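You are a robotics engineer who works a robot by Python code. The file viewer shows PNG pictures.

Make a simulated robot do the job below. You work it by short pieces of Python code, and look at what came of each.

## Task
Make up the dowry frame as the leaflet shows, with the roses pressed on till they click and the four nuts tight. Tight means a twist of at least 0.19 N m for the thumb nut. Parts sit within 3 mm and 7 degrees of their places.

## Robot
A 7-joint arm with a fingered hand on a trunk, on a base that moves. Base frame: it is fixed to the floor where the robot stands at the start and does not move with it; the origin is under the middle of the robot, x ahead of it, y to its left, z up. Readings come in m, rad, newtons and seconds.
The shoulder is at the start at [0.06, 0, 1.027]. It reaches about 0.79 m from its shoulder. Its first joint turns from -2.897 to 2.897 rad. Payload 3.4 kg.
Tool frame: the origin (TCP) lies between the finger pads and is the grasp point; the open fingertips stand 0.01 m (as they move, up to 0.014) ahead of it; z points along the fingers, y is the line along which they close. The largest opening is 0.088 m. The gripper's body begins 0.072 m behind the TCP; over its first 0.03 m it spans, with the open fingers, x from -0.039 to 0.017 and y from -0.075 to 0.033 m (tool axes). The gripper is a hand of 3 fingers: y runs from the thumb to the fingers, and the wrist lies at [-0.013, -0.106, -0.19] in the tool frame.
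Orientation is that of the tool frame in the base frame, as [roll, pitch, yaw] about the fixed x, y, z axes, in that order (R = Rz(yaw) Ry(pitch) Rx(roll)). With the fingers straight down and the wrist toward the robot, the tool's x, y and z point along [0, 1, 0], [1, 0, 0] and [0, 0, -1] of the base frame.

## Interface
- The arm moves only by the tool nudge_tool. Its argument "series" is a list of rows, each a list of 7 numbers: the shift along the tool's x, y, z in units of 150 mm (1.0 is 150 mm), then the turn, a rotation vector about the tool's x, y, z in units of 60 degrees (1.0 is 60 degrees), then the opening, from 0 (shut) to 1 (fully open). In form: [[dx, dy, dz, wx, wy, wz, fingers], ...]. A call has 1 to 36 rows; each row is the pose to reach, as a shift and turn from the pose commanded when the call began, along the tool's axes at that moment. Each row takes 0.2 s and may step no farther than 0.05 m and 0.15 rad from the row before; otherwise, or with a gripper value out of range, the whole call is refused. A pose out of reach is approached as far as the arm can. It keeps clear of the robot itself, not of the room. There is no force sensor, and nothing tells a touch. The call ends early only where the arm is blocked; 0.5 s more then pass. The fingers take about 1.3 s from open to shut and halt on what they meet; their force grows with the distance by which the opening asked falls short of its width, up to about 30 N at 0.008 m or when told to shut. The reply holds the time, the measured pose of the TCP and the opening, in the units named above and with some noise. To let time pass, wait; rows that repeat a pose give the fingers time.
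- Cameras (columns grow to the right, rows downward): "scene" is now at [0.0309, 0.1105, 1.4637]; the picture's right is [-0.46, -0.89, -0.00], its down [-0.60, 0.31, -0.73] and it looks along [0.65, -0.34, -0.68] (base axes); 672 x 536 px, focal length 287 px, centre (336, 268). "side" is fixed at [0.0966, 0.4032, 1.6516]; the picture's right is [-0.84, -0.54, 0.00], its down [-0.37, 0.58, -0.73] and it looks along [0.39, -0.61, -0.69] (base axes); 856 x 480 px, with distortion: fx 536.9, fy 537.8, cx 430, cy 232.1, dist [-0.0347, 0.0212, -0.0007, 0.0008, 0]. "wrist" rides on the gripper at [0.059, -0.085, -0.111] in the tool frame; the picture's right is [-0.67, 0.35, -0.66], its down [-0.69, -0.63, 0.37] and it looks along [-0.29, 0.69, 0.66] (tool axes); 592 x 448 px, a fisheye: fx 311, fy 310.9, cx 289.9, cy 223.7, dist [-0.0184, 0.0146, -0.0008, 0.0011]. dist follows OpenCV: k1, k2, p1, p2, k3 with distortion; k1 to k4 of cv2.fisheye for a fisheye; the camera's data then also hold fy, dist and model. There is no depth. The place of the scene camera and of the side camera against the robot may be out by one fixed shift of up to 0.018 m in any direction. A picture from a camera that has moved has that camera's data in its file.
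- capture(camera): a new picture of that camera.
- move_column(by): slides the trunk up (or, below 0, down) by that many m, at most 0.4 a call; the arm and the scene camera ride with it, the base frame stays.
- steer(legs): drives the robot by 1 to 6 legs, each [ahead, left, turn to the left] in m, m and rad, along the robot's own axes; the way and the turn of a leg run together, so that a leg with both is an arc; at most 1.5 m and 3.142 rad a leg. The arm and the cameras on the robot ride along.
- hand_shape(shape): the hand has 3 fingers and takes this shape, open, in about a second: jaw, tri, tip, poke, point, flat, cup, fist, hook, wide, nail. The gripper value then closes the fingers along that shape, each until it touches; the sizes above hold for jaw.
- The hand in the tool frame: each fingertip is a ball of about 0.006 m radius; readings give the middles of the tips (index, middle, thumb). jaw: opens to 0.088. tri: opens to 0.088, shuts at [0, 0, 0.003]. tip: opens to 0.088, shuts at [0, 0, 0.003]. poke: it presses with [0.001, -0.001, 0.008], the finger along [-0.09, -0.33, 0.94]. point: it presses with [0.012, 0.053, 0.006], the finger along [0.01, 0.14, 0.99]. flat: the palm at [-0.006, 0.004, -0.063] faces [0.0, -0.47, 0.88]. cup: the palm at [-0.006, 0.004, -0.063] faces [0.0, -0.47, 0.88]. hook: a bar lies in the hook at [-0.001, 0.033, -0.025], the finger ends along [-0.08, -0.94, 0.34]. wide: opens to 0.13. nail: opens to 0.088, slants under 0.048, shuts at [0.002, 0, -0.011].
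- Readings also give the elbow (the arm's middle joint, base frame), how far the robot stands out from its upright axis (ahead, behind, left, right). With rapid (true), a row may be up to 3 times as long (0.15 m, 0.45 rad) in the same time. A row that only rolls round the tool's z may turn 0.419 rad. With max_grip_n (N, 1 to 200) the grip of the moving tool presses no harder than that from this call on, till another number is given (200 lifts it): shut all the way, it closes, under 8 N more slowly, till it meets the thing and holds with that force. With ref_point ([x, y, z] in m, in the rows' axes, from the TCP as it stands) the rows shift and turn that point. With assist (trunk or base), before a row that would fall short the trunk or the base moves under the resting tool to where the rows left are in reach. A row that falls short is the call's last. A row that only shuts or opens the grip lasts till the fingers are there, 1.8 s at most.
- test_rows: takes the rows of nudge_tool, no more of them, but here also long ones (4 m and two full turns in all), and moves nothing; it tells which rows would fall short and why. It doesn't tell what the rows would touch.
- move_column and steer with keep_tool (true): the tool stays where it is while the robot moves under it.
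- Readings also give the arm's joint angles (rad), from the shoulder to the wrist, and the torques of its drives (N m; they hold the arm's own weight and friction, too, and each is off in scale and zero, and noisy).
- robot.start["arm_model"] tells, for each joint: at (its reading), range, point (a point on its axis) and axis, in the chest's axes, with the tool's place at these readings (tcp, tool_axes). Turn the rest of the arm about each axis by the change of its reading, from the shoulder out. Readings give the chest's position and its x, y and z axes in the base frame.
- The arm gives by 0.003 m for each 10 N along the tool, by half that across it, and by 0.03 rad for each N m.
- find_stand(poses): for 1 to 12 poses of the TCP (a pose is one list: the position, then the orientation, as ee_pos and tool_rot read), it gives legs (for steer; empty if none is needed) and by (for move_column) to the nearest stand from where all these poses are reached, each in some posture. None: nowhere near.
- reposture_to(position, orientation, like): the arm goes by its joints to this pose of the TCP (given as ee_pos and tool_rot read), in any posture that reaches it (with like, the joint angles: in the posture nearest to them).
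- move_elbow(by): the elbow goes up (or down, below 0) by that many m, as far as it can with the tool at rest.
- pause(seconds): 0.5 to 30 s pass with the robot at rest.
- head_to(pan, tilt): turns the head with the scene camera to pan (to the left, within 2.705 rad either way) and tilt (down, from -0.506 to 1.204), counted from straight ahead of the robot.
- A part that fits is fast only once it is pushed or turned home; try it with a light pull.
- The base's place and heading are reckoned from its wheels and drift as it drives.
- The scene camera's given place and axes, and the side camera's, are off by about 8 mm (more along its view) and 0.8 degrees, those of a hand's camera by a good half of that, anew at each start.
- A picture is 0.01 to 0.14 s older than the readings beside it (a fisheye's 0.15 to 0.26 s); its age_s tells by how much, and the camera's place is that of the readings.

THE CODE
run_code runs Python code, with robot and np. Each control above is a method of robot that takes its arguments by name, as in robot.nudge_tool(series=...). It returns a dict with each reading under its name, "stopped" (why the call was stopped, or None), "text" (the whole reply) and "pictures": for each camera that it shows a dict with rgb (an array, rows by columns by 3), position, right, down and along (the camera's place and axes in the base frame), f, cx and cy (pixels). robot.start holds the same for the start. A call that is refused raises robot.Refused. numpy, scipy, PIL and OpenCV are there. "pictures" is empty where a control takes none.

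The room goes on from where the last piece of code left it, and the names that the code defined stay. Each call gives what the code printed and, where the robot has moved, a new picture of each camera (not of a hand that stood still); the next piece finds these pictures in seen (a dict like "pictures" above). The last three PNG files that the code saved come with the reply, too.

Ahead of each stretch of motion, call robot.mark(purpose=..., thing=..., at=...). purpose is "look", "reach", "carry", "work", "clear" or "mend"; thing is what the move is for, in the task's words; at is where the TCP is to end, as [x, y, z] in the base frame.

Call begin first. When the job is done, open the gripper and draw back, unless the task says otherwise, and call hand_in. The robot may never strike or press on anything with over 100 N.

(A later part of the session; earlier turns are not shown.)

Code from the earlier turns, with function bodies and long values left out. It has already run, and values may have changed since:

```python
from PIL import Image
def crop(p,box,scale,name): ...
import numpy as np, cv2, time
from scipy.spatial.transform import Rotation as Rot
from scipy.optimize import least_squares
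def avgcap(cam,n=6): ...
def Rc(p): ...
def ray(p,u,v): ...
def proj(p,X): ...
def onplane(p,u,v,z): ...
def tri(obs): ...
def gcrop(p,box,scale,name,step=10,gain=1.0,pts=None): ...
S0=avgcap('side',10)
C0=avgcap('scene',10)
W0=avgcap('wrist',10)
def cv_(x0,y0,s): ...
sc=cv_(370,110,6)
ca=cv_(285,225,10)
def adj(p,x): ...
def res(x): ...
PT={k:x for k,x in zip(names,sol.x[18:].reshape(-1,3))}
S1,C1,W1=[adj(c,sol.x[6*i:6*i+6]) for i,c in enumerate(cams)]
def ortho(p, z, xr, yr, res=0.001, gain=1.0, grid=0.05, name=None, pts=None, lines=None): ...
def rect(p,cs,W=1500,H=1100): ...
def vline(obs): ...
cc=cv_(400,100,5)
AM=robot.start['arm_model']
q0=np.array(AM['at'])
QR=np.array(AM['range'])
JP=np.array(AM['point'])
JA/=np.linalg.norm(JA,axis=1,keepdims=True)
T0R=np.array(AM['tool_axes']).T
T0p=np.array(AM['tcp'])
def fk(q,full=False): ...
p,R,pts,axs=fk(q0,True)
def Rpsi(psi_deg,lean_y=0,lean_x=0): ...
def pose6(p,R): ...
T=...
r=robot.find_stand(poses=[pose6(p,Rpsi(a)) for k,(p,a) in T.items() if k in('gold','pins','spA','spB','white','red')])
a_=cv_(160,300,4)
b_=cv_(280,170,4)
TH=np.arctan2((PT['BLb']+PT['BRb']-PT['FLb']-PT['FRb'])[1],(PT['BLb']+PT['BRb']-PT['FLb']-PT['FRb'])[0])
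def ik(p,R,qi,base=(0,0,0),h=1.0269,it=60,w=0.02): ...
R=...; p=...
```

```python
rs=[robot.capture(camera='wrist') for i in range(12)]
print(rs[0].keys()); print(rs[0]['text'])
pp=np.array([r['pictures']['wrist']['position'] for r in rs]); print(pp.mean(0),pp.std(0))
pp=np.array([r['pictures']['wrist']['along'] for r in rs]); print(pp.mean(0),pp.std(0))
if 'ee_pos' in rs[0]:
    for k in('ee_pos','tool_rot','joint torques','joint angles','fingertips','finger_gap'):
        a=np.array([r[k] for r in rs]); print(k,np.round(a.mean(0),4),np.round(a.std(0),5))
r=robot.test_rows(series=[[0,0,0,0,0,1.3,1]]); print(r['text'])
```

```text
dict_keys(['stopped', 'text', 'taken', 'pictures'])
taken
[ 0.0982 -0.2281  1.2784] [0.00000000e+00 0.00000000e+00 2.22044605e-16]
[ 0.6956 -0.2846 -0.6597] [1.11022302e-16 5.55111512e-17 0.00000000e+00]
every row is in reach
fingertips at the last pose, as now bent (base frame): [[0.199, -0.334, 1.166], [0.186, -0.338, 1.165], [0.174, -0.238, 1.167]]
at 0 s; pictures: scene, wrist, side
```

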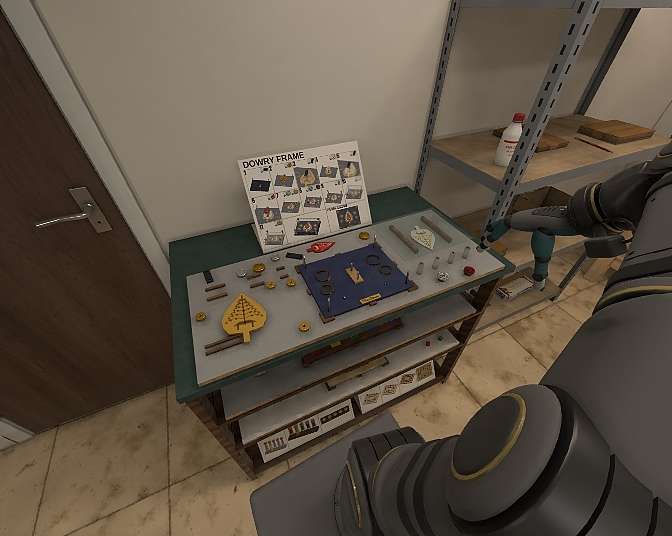

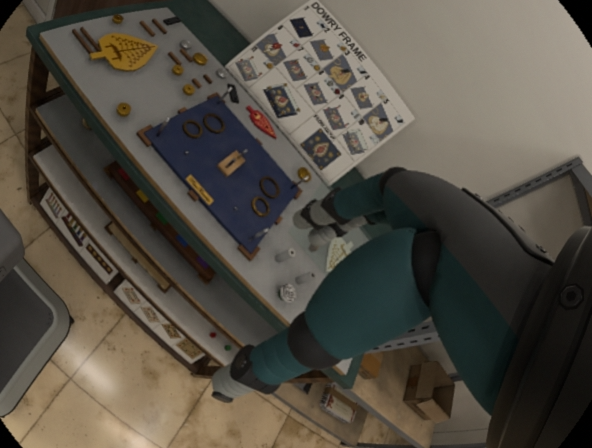

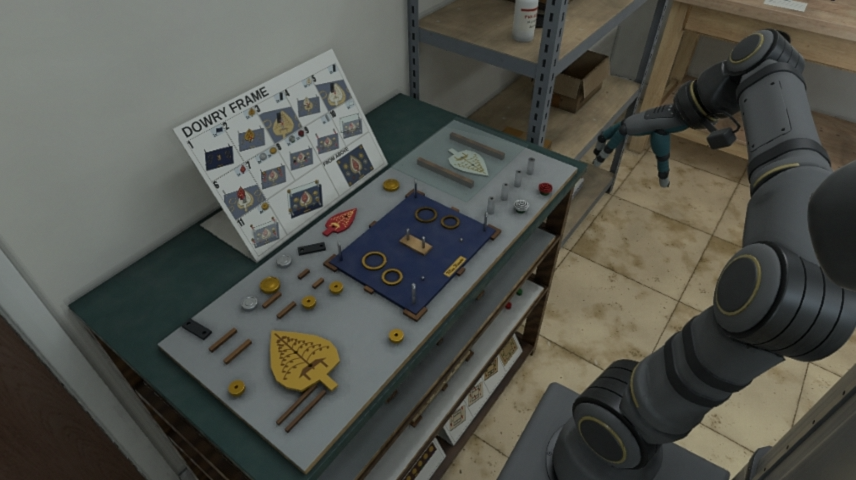

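```python
from scipy.spatial.transform import Slerp
from scipy.interpolate import PchipInterpolator
ST={}
def upd(r,sync=False):
    ST['r']=r; ST['p']=np.array(r['ee_pos']); ST['R']=Rot.from_euler('xyz',r['tool_rot']).as_matrix(); ST['q']=np.array(r['joint angles'])
    if sync or 'pc' not in ST: ST['pc']=ST['p'].copy(); ST['Rc']=ST['R'].copy()
    return r
upd(robot.start); ST['g']=1.0
def show(r=None):
    r=r or ST['r']; d=ST['p']-ST['pc']; dr=Rot.from_matrix(ST['R']@ST['Rc'].T).as_rotvec()
    print('t',r['t'],'stop',r['stopped'],'p',r['ee_pos'],'err mm',np.round(d*1e3,1),'deg',np.round(np.degrees(dr),2),'gap',r['finger_gap'],'tips',r['fingertips'])
    print('   q',r['joint angles'],'tau',r['joint torques'],'base',r['robot x, y, heading'],'chest z',r['chest position'][2])
def torows(poses):
    p0,R0=ST['pc'],ST['Rc']; rows=[]; prev=np.zeros(3)
    for p,R,g in poses:
        rv=Rot.from_matrix(R0.T@R).as_rotvec(); n=np.linalg.norm(rv)
        if n>1e-6:
            alt=rv-2*np.pi*rv/n
            if np.linalg.norm(alt-prev)<np.linalg.norm(rv-prev): rv=alt
        prev=rv
        rows.append([float(x) for x in list(R0.T@(np.array(p)-p0)/0.15)+list(rv/(np.pi/3))+[min(1,max(0,g))]])
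    return rows
def plan(wps,v=0.042,w=0.135,acc=0.016,blend=0.03,vend=None):
    """wps: list of (p,R,g[,vmax]); smooth path from the commanded pose, corners rounded."""
    P=[ST['pc']]; Rs=[ST['Rc']]; G=[ST['g']]; V=[]
    for wp in wps:
        P.append(np.array(wp[0],float) if wp[0] is not None else P[-1]); Rs.append(wp[1] if wp[1] is not None else Rs[-1]); G.append(wp[2] if len(wp)>2 and wp[2] is not None else G[-1]); V.append(wp[3] if len(wp)>3 else v)
    L=np.array([max(np.linalg.norm(P[i+1]-P[i]),Rot.from_matrix(Rs[i].T@Rs[i+1]).magnitude()*v/w,1e-5) for i in range(len(wps))]); S=np.r_[0,np.cumsum(L)]
    sl=Slerp(S,Rot.from_matrix(np.array(Rs))); P=np.array(P)
    def lin(s):
        s=min(max(s,0),S[-1]); return np.array([np.interp(s,S,P[:,k]) for k in range(3)]),sl(s),np.interp(s,S,G)
    def at(s):
        for i in range(1,len(S)-1):
            b=min(blend,L[i-1]*0.5,L[i]*0.5)
            if abs(s-S[i])<b:
                t=(s-S[i]+b)/(2*b); a=lin(S[i]-b+t*b); c=lin(S[i]+t*b)
                return a[0]*(1-t)+c[0]*t,(a[1]*Rot.from_rotvec((a[1].inv()*c[1]).as_rotvec()*t)).as_matrix(),a[2]*(1-t)+c[2]*t
        a=lin(s); return a[0],a[1].as_matrix(),a[2]
    n=600; ss=np.linspace(0,S[-1],n); ds=ss[1]; vm=np.array([V[min(np.searchsorted(S,s,side='right')-1,len(V)-1)] for s in ss])
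    vm[0]=min(vm[0],acc*0.3); vm[-1]=min(vm[-1],acc*0.3)
    for i in range(1,n): vm[i]=min(vm[i],np.sqrt(vm[i-1]**2+2*acc*ds))
    for i in range(n-2,-1,-1): vm[i]=min(vm[i],np.sqrt(vm[i+1]**2+2*acc*ds))
    tt=np.r_[0,np.cumsum(ds/(0.5*(vm[1:]+vm[:-1])))]; N=max(1,int(np.ceil(tt[-1])))
    return [at(np.interp(tt[-1]*k/N,tt,ss)) for k in range(1,N+1)]
def run(poses,quiet=False,**kw):
    for i in range(0,len(poses),36):
        ch=poses[i:i+36]
        r=robot.nudge_tool(series=torows(ch),**kw)
        ST['pc']=np.array(ch[-1][0],float); ST['Rc']=ch[-1][1]; ST['g']=ch[-1][2]; upd(r)
        if r['stopped']:
            print('STOPPED',r['stopped']); print(r['text']); show(); upd(r,True); return r
    if not quiet: show()
    return r
def test(poses):
    if len(poses)>36: poses=[poses[int(round(i))] for i in np.linspace(0,len(poses)-1,36)]
    t=robot.test_rows(series=torows(poses))['text']; print(len(poses),'rows:',t); return t.startswith('every row')
def go(wps,check=True,pk={},**kw):
    ps=plan(wps,**pk)
    if check:
        q=ps if len(ps)<=36 else [ps[int(round(i))] for i in np.linspace(0,len(ps)-1,36)]
        t=robot.test_rows(series=torows(q))['text']
        if not t.startswith('every row'): print('NOT RUN:',t); raise RuntimeError('reach')
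    return run(ps,**kw)
def grip(g,**kw): return run([(ST['pc'],ST['Rc'],g)],**kw)
def mark(purpose,thing,at): robot.mark(purpose=purpose,thing=thing,at=[float(x) for x in at])
mark('reach','gold leaf',[0.54,0.093,0.87])
r=upd(robot.steer(legs=[[0.13,0.043,-0.067]]),True); print(r['text'])
r=upd(robot.head_to(pan=-0.25,tilt=0.95),True); show()
```

```text
t: 1.6
ee_pos: [0.2943, -0.2608, 1.1671]
tool_rot: [3.14, 0.001, 1.5]
finger_gap: 0.0877
shape: jaw
fingertips: [[0.0047, 0.0489, 0.0017], [-0.0087, 0.05, 0.0031], [-0.0002, -0.0499, 0.0009]]
joint angles: [0.262, -0.326, -0.97, 1.609, 0.339, 1.496, -1.225]
joint torques: [-0.07, -0.47, 1.86, -4.47, 0.43, -0.14, 0.04]
elbow: [0.1219, 0.032, 1.2801]
trunk travel left (down, up): [-0.5, 0.09]
robot x, y, heading: [0.1317, 0.04, -0.069]
stands out: [0.278, 0.28, 0.274, 0.345]
chest position: [0.1308, 0.0397, 1.0271]
chest axes: [[0.9974, -0.0719, 0.0008], [0.0719, 0.9974, -0.0002], [-0.0008, 0.0003, 1.0]]
head pan, tilt: [-0.476, 0.747]
t 2.8 stop None p [0.294, -0.2608, 1.1671] err mm [0. 0. 0.] deg [0. 0. 0.] gap 0.0877 tips [[0.0047, 0.0489, 0.0017], [-0.0087, 0.05, 0.0031], [-0.0002, -0.0499, 0.0009]]
   q [0.262, -0.326, -0.97, 1.609, 0.339, 1.496, -1.225] tau [-0.08, -0.46, 1.88, -4.5, 0.44, -0.14, 0.03] base [0.1316, 0.0401, -0.069] chest z 1.0271
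at 3 s; pictures: scene, wrist, side
```

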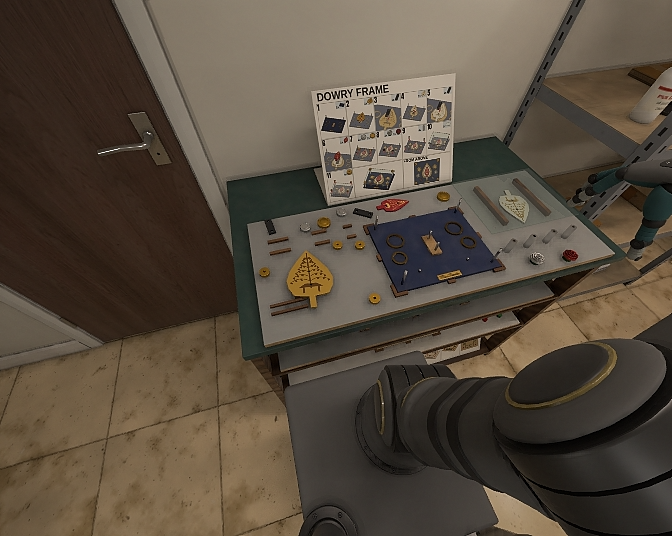

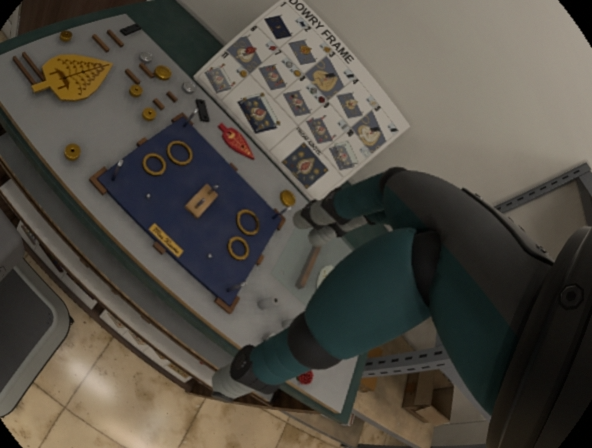

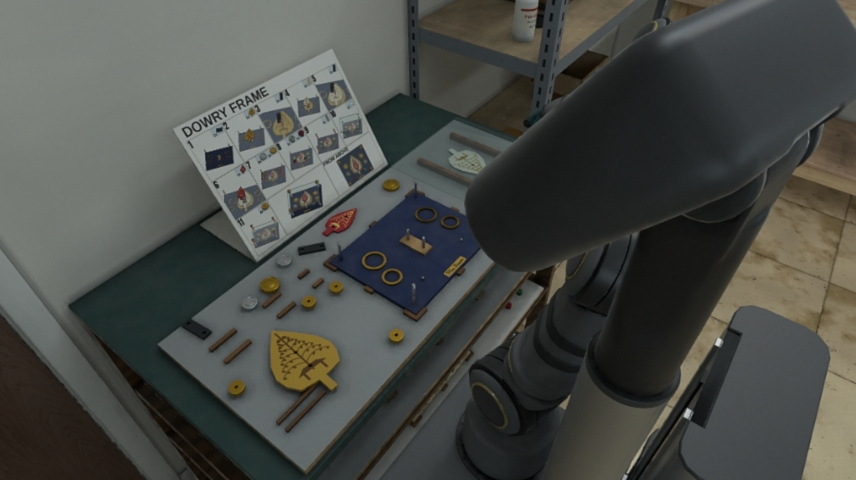

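```python
VW={}
def snap(name,n=4):
    p=avgcap('wrist',n); p['ee']=(ST['p'].copy(),ST['R'].copy()); VW[name]=p; return p
VW['w0']=W0; W0['ee']=(np.array(robot.start['ee_pos']),Rot.from_euler('xyz',robot.start['tool_rot']).as_matrix())
snap('w1'); C2=avgcap('scene',8)
mark('reach','gold leaf',[0.54,0.093,0.93])
r=upd(robot.hand_shape(shape='wide')); show()
go([([0.49,-0.27,0.985],Rpsi(15),1.0)]); snap('w2')
go([([0.535,-0.19,0.955],Rpsi(80),1.0)]); snap('w3')
gcrop(VW['w2'],(0,0,420,448),3,'a.png',step=20,gain=1.7)
gcrop(VW['w3'],(0,0,420,448),3,'b.png',step=20,gain=1.7)
for k,p in VW.items():
    e,R=p['ee']; print(k,np.round(R.T@(p['position']-e),4),np.round(Rot.from_matrix(R.T@Rc(p).T).as_rotvec(),4))
```

```text
t 3.7 stop None p [0.2941, -0.2608, 1.1671] err mm [0.1 0.  0. ] deg [0. 0. 0.] gap 0.1286 tips [[0.005, 0.07, -0.012], [-0.009, 0.0703, -0.0096], [0.0004, -0.0698, -0.0119]]
   q [0.262, -0.326, -0.97, 1.609, 0.339, 1.496, -1.225] tau [-0.11, -0.48, 1.9, -4.48, 0.45, -0.14, 0.03] base [0.1316, 0.04, -0.069] chest z 1.0271
t 6.6 stop None p [0.4914, -0.2706, 0.9887] err mm [ 1.4 -0.6  3.7] deg [ 0.21  0.09 -0.09] gap 0.1297 tips [[0.005, 0.07, -0.012], [-0.0095, 0.071, -0.0102], [-0.0002, -0.0707, -0.0126]]
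   q [0.199, 0.4, -0.937, 1.714, 1.023, 1.276, -1.785] tau [-0.05, -6.94, -1.65, -4.55, 0.41, 0.22, 0.07] base [0.1316, 0.04, -0.069] chest z 1.0271
t 9.3 stop None p [0.5371, -0.1913, 0.9552] err mm [ 2.1 -1.3  0.2] deg [-0.11 -0.1  -0.12] gap 0.1297 tips [[0.005, 0.07, -0.012], [-0.0095, 0.071, -0.0102], [-0.0002, -0.0707, -0.0126]]
   q [0.26, 0.672, -0.661, 1.356, 0.834, 1.745, -2.442] tau [-0.52, -10.85, -1.78, -3.73, 0.17, 0.31, -0.01] base [0.1316, 0.04, -0.069] chest z 1.0253
w0 [ 0.0595 -0.0853 -0.1112] [-0.727   0.8194  2.2813]
w1 [ 0.0601 -0.0854 -0.11  ] [-0.7249  0.8175  2.2831]
w2 [ 0.0596 -0.085  -0.1094] [-0.7243  0.8179  2.2849]
w3 [ 0.0592 -0.0841 -0.1108] [-0.7253  0.8199  2.2831]
at 9 s; pictures: scene, wrist, side, a.png, b.png
```

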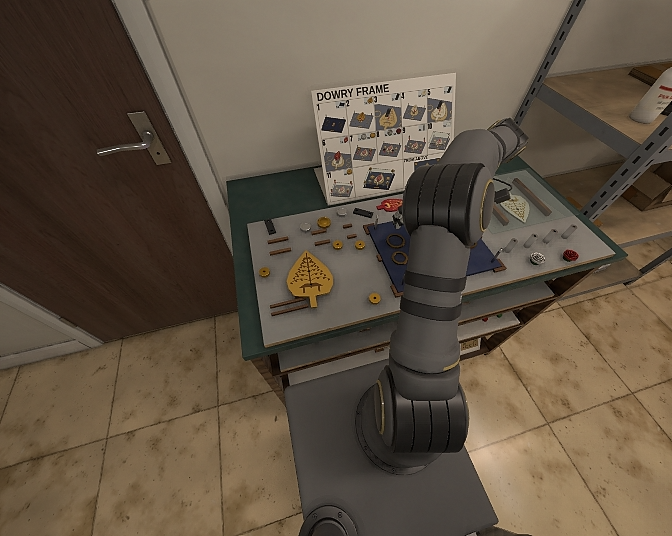

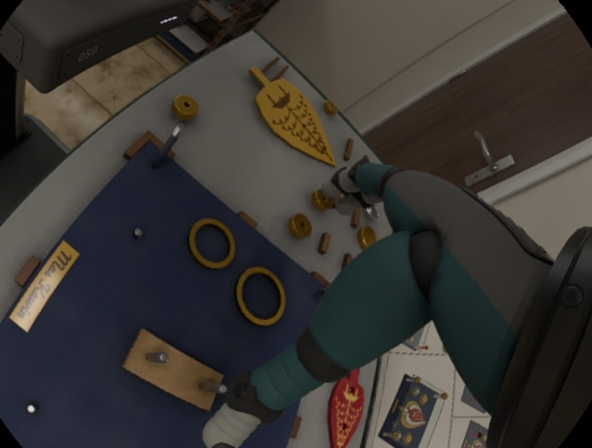

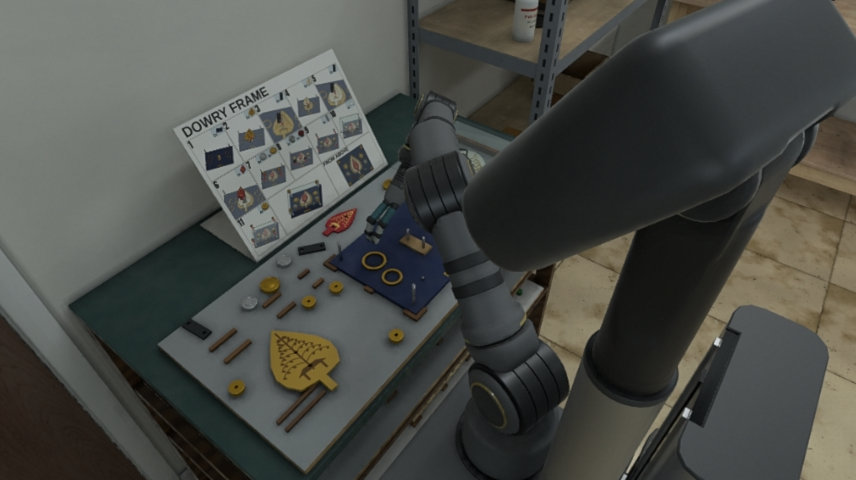

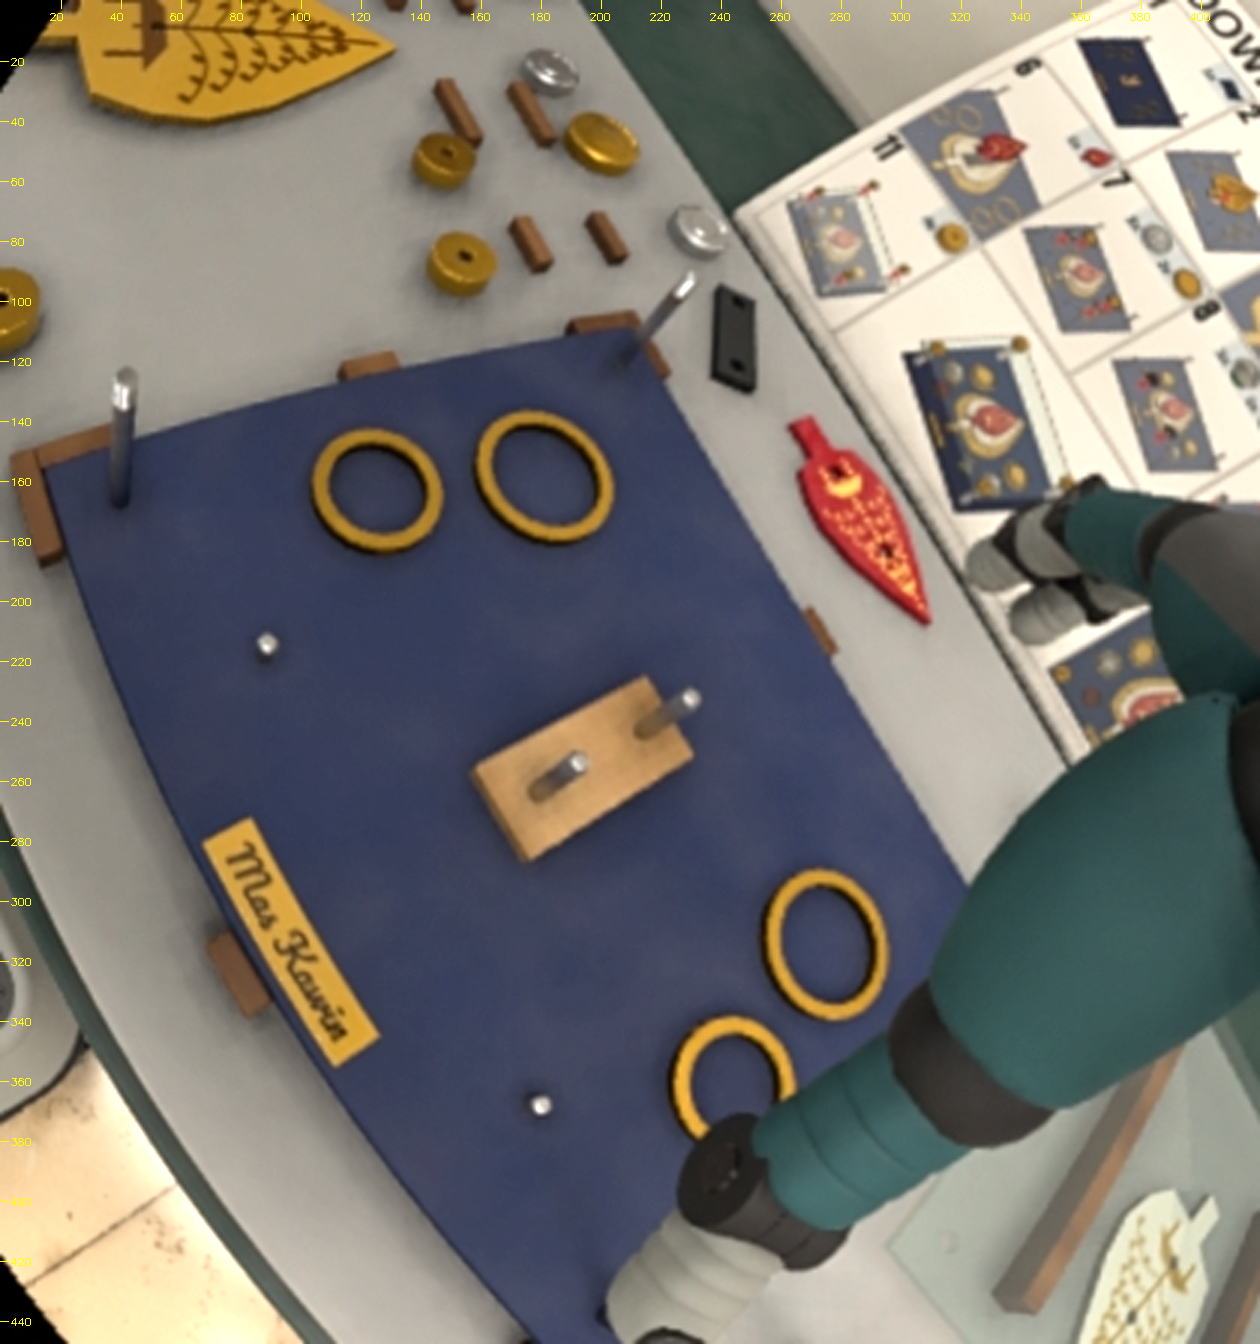

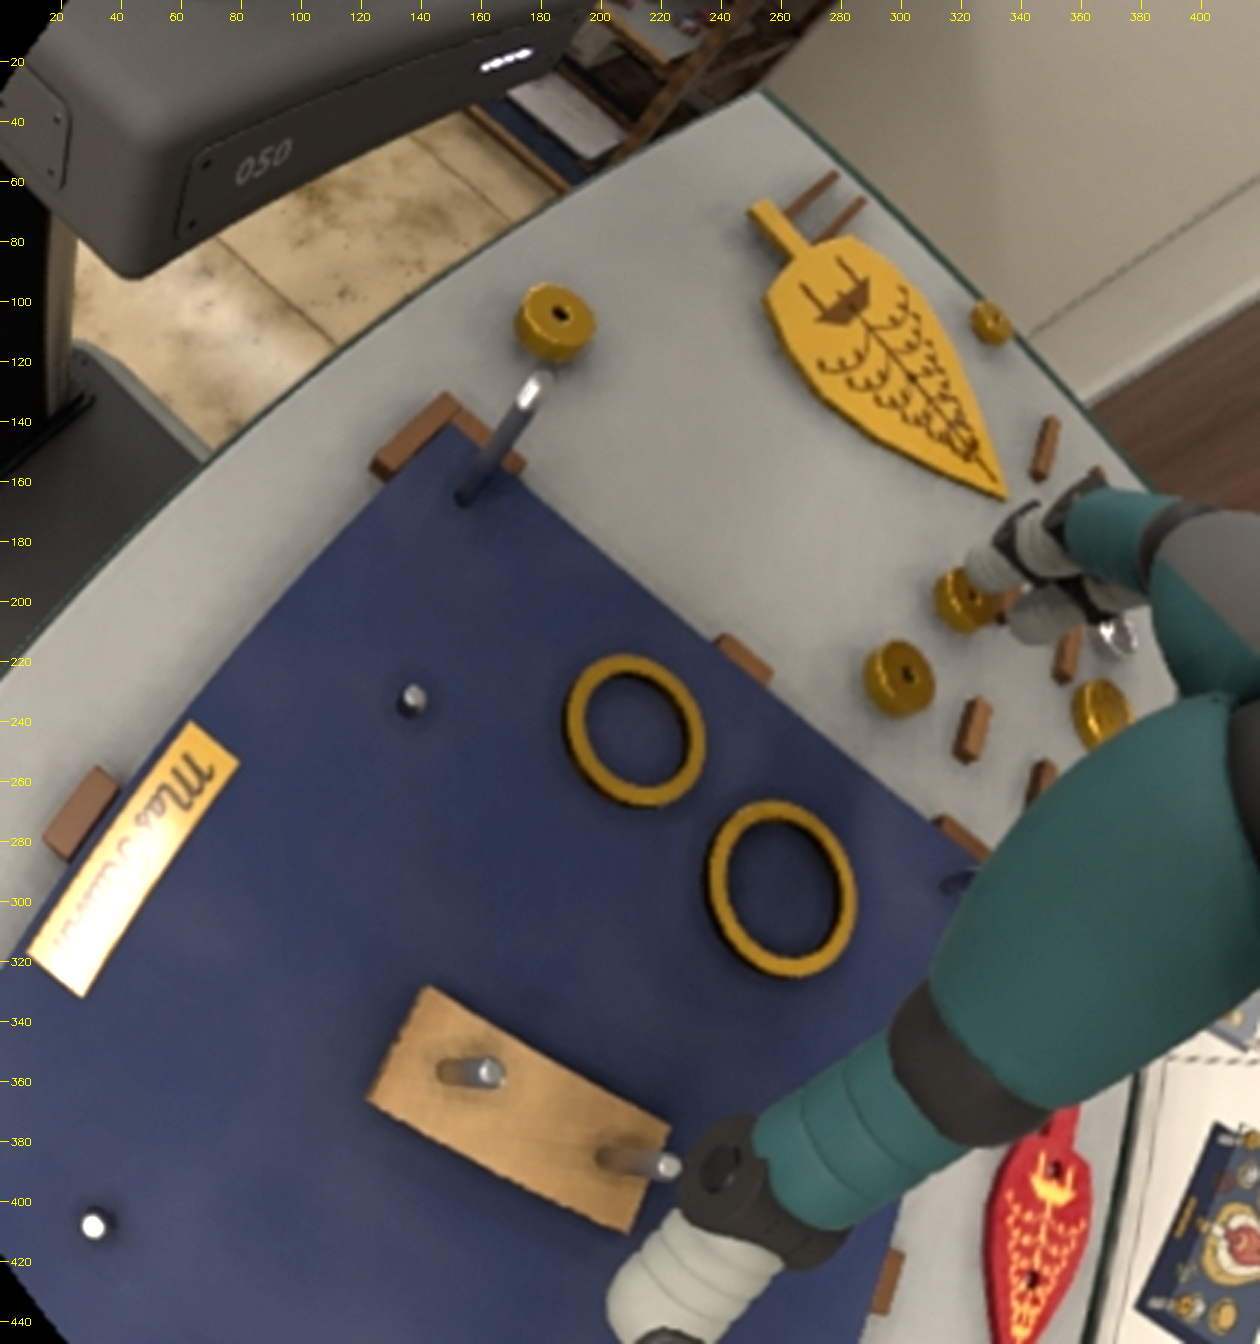

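```python
def montage(p,pts,name,half=14,scale=10,gain=1.7,cols=5,cross=True):
    tiles=[]
    for k,(u,v) in pts.items():
        M=np.array([[1/scale,0,u-half],[0,1/scale,v-half]])
        o=cv2.warpAffine(p.get('f32',p['rgb']).astype(np.float32),M,(2*half*scale,2*half*scale),flags=cv2.INTER_CUBIC|cv2.WARP_INVERSE_MAP)
        o=np.clip(o*gain,0,255).astype(np.uint8); c=half*scale
        if cross:
            for a,b in(((c-12,c),(c-4,c)),((c+4,c),(c+12,c)),((c,c-12),(c,c-4)),((c,c+4),(c,c+12))): cv2.line(o,a,b,(0,255,0),1)
        cv2.putText(o,'%s %.1f %.1f'%(k,u,v),(3,14),0,0.45,(0,255,255),1); o[-1]=255;o[:,-1]=255; tiles.append(o)
    while len(tiles)%cols: tiles.append(np.zeros_like(tiles[0]))
    Image.fromarray(np.vstack([np.hstack(tiles[i:i+cols]) for i in range(0,len(tiles),cols)])).save(name)
def samp(p,X,ch):
    uv=proj(p,X).astype(np.float32); return cv2.remap(ch,uv[...,0],uv[...,1],cv2.INTER_CUBIC)
def chan(p,kind):
    f=p.get('f32',p['rgb']).astype(np.float32)
    return {'y':f[...,0]-f[...,2],'l':f.mean(-1),'-l':-f.mean(-1),'r':f[...,0]-f[...,1],'R':f[...,0],'-b':-f[...,2],'b':f[...,2]}[kind].copy()
def edges(p,P3,N3,ch,rng=0.002,n=41):
    """offset along N3 of the strongest falling edge (inside bright)"""
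    t=np.linspace(-rng,rng,n); X=P3[:,None,:]+N3[:,None,:]*t[None,:,None]
    s=samp(p,X,ch); from scipy.ndimage import gaussian_filter1d
    g=-gaussian_filter1d(s,1.5,axis=1,order=1,mode='nearest'); i=np.clip(g.argmax(1),1,n-2); r=np.arange(len(i))
    a,b,c=g[r,i-1],g[r,i],g[r,i+1]; d=np.clip(0.5*(a-c)/np.minimum(a-2*b+c,-1e-9),-1,1)
    return t[i]+d*(t[1]-t[0]),b
def fitring(p,c,ro,ri,kind='y',rng=0.0022,sel=None):
    c=np.array(c,float); a=np.linspace(0,2*np.pi,72,endpoint=False); N=np.c_[np.cos(a),np.sin(a),0*a]; ch=chan(p,kind)
    for it in range(4):
        o,w=edges(p,c+N*ro,N,ch,rng); A=np.c_[N[:,:2],np.ones(72),np.zeros(72)]; b=o; W=w
        if ri:
            o2,w2=edges(p,c+N*ri,-N,ch,rng); A=np.r_[A,np.c_[N[:,:2],np.zeros(72),np.ones(72)]]; b=np.r_[o,-o2]; W=np.r_[w,w2]
        m=W>0.3*np.median(W)
        x=least_squares(lambda x:(A[m]@x-b[m])/0.0002,np.zeros(4),loss='cauchy',x_scale=1e-3).x
        c[:2]+=x[:2]; ro+=x[2]; ri=ri+x[3] if ri else 0
    return c,ro,ri,np.median(np.abs(A[m]@x-b[m]))
def fitpoly(p,V,kind='y',rng=0.002):
    """V: corners (3D, one plane), any winding; returns corners refit edge by edge"""
    V=np.array(V,float); ch=chan(p,kind); n=len(V)
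    for it in range(3):
        Ls=[]
        for i in range(n):
            a,b=V[i],V[(i+1)%n]; d=(b-a)/np.linalg.norm(b-a); N=np.array([d[1],-d[0],0])
            if N@(a-V.mean(0))<0:N=-N
            t=np.linspace(.12,.88,20); Pp=a+t[:,None]*(b-a); o,w=edges(p,Pp,np.tile(N,(20,1)),ch,rng)
            x=least_squares(lambda x:(x[0]+x[1]*t-o)/2e-4,[np.median(o),0],loss='cauchy',x_scale=1e-3).x
            Ls.append((a+N*x[0],b+N*(x[0]+x[1])))
        for i in range(n):
            (a,b),(c,d)=Ls[i-1],Ls[i]; s=np.linalg.solve(np.c_[(b-a)[:2],(c-d)[:2]],(c-a)[:2]); V[i]=a+(b-a)*s[0]
    return V
f3=cv_(0,0,3)
FO={'w2':dict(np1=f3(249,816),np2=f3(381,1037),np3=f3(337,1067),np4=f3(202,842),pd1=f3(645,675),pd2=f3(694,755),pd3=f3(528,860),pd4=f3(474,769),
 pFt=f3(579,762),pBt=f3(691,698),stL=f3(268,643),stR=f3(541,1104),FLt=f3(127,375),BLt=f3(690,277),N2=f3(448,153),N3=f3(465,256),gtip=f3(397,46),gh1=f3(248,32),rtip=f3(930,622),rh1=f3(888,551),rh2=f3(839,472),
 rLs=f3(378,489),rLb=f3(545,476),rRb=f3(827,944)),
'w3':dict(np1=f3(240,763),np2=f3(83,998),np3=f3(26,954),np4=f3(190,720),pd1=f3(671,1128),pd2=f3(630,1233),pd3=f3(368,1098),pd4=f3(429,985),
 pFt=f3(490,1072),pBt=f3(668,1167),stL=f3(414,697),stR=f3(93,1225),FLt=f3(541,377),N2=f3(974,594),N3=f3(907,674),N4=f3(561,313),gtip=f3(1007,496),gh1=f3(912,378),rh1=f3(1033,1280),rh2=f3(1055,1170),
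 rLs=f3(636,730),rLb=f3(783,888))}
for v in FO:
    p=VW[v]; o=FO[v]
    for pre,z in(('np',0.8695),('pd',0.874)):
        V=fitpoly(p,[onplane(p,*o[pre+str(i)],z) for i in(1,2,3,4)],'y' if pre=='pd' else 'R',0.0015)
        for i in range(4): o[pre+str(i+1)]=tuple(proj(p,V[i]))
    for k in('rLs','rLb','rRb'):
        if k in o:
            c,ro,ri,e=fitring(p,onplane(p,*o[k],0.873),*( (0.0205,0.0155) if k[-1]=='s' else (0.0245,0.0195)),kind='R'); o[k]=tuple(proj(p,c)); print(v,k,np.round(c,4),round(ro,4),round(ri,4),round(e,5))
montage(VW['w2'],{k:v for k,v in FO['w2'].items() if k[0:2] not in('rL','rR')},'a.png',half=10,cols=7)
montage(VW['w3'],{k:v for k,v in FO['w3'].items() if k[0:2] not in('rL','rR')},'b.png',half=10,cols=7)
```

```text
w2 rLs [ 0.519  -0.1365  0.873 ] 0.0199 0.0153 0.00017
w2 rLb [ 0.5735 -0.153   0.873 ] 0.0238 0.0192 0.00024
w2 rRb [ 0.5596 -0.3238  0.873 ] 0.0239 0.0193 0.00025
w3 rLs [ 0.5218 -0.1431  0.873 ] 0.0197 0.0153 0.00016
w3 rLb [ 0.5762 -0.1587  0.873 ] 0.0237 0.0191 0.00016
at 9 s; pictures: a.png, b.png
```

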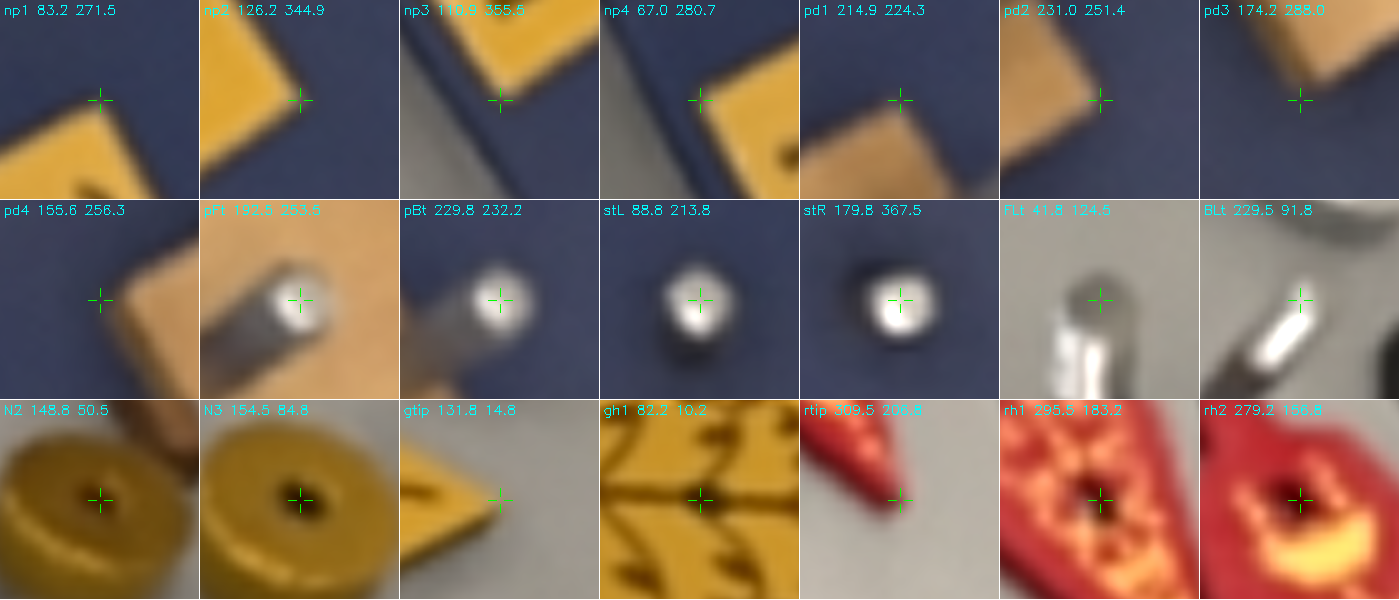

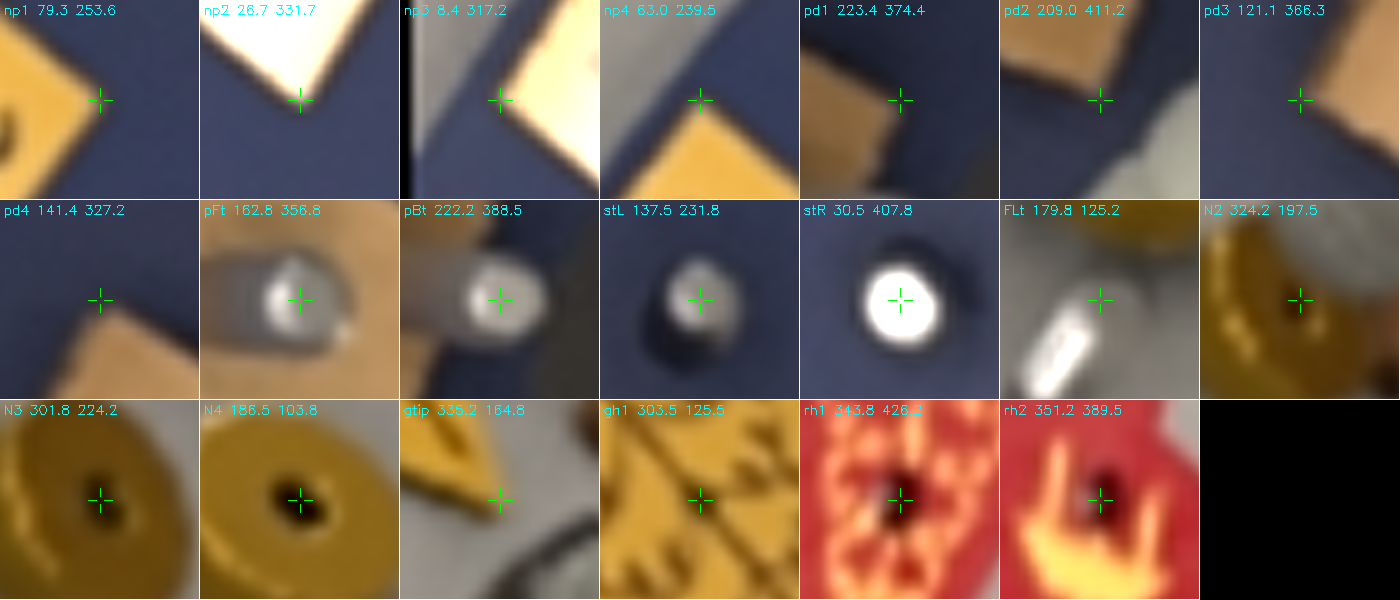

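```python
FO['w2'].update(pd3=(176.0,286.4),pd4=(158.1,255.5),pd1=(215.0,224.6),pFt=(192.4,253.3),pBt=(230.1,232.2),stR=(180.1,367.8),FLt=(41.9,125.0))
FO['w3'].update(pd3=(122.6,366.3),pd4=(142.6,327.7),pFt=(163.2,356.9),pBt=(222.7,388.4),stL=(137.8,231.6),stR=(30.7,408.3),FLt=(179.8,126.0),rh1=(343.4,426.2),rh2=(351.0,389.4))
go([([0.535,-0.06,0.96],Rpsi(80),1.0),([0.533,0.088,0.925],Rpsi(80),0.93)]); snap('w4')
gcrop(VW['w4'],(0,0,420,448),3,'a.png',step=20,gain=1.7)
gcrop(VW['w1'],(0,20,330,330),4,'b.png',step=20,gain=1.7)
```

```text
t 11.6 stop None p [0.5337, 0.0866, 0.9252] err mm [ 0.7 -1.4  0.2] deg [-0.1  -0.04 -0.18] gap 0.1209 tips [[0.0052, 0.0662, -0.0082], [-0.0094, 0.0655, -0.0068], [0.0006, -0.0655, -0.0092]]
   q [-0.314, 0.164, -0.426, 2.08, 0.829, 1.087, -2.042] tau [0.19, -6.83, -0.12, -3.92, 0.45, 0.34, -0.02] base [0.1316, 0.04, -0.069] chest z 1.0253
at 12 s; pictures: scene, wrist, side, a.png, b.png
```

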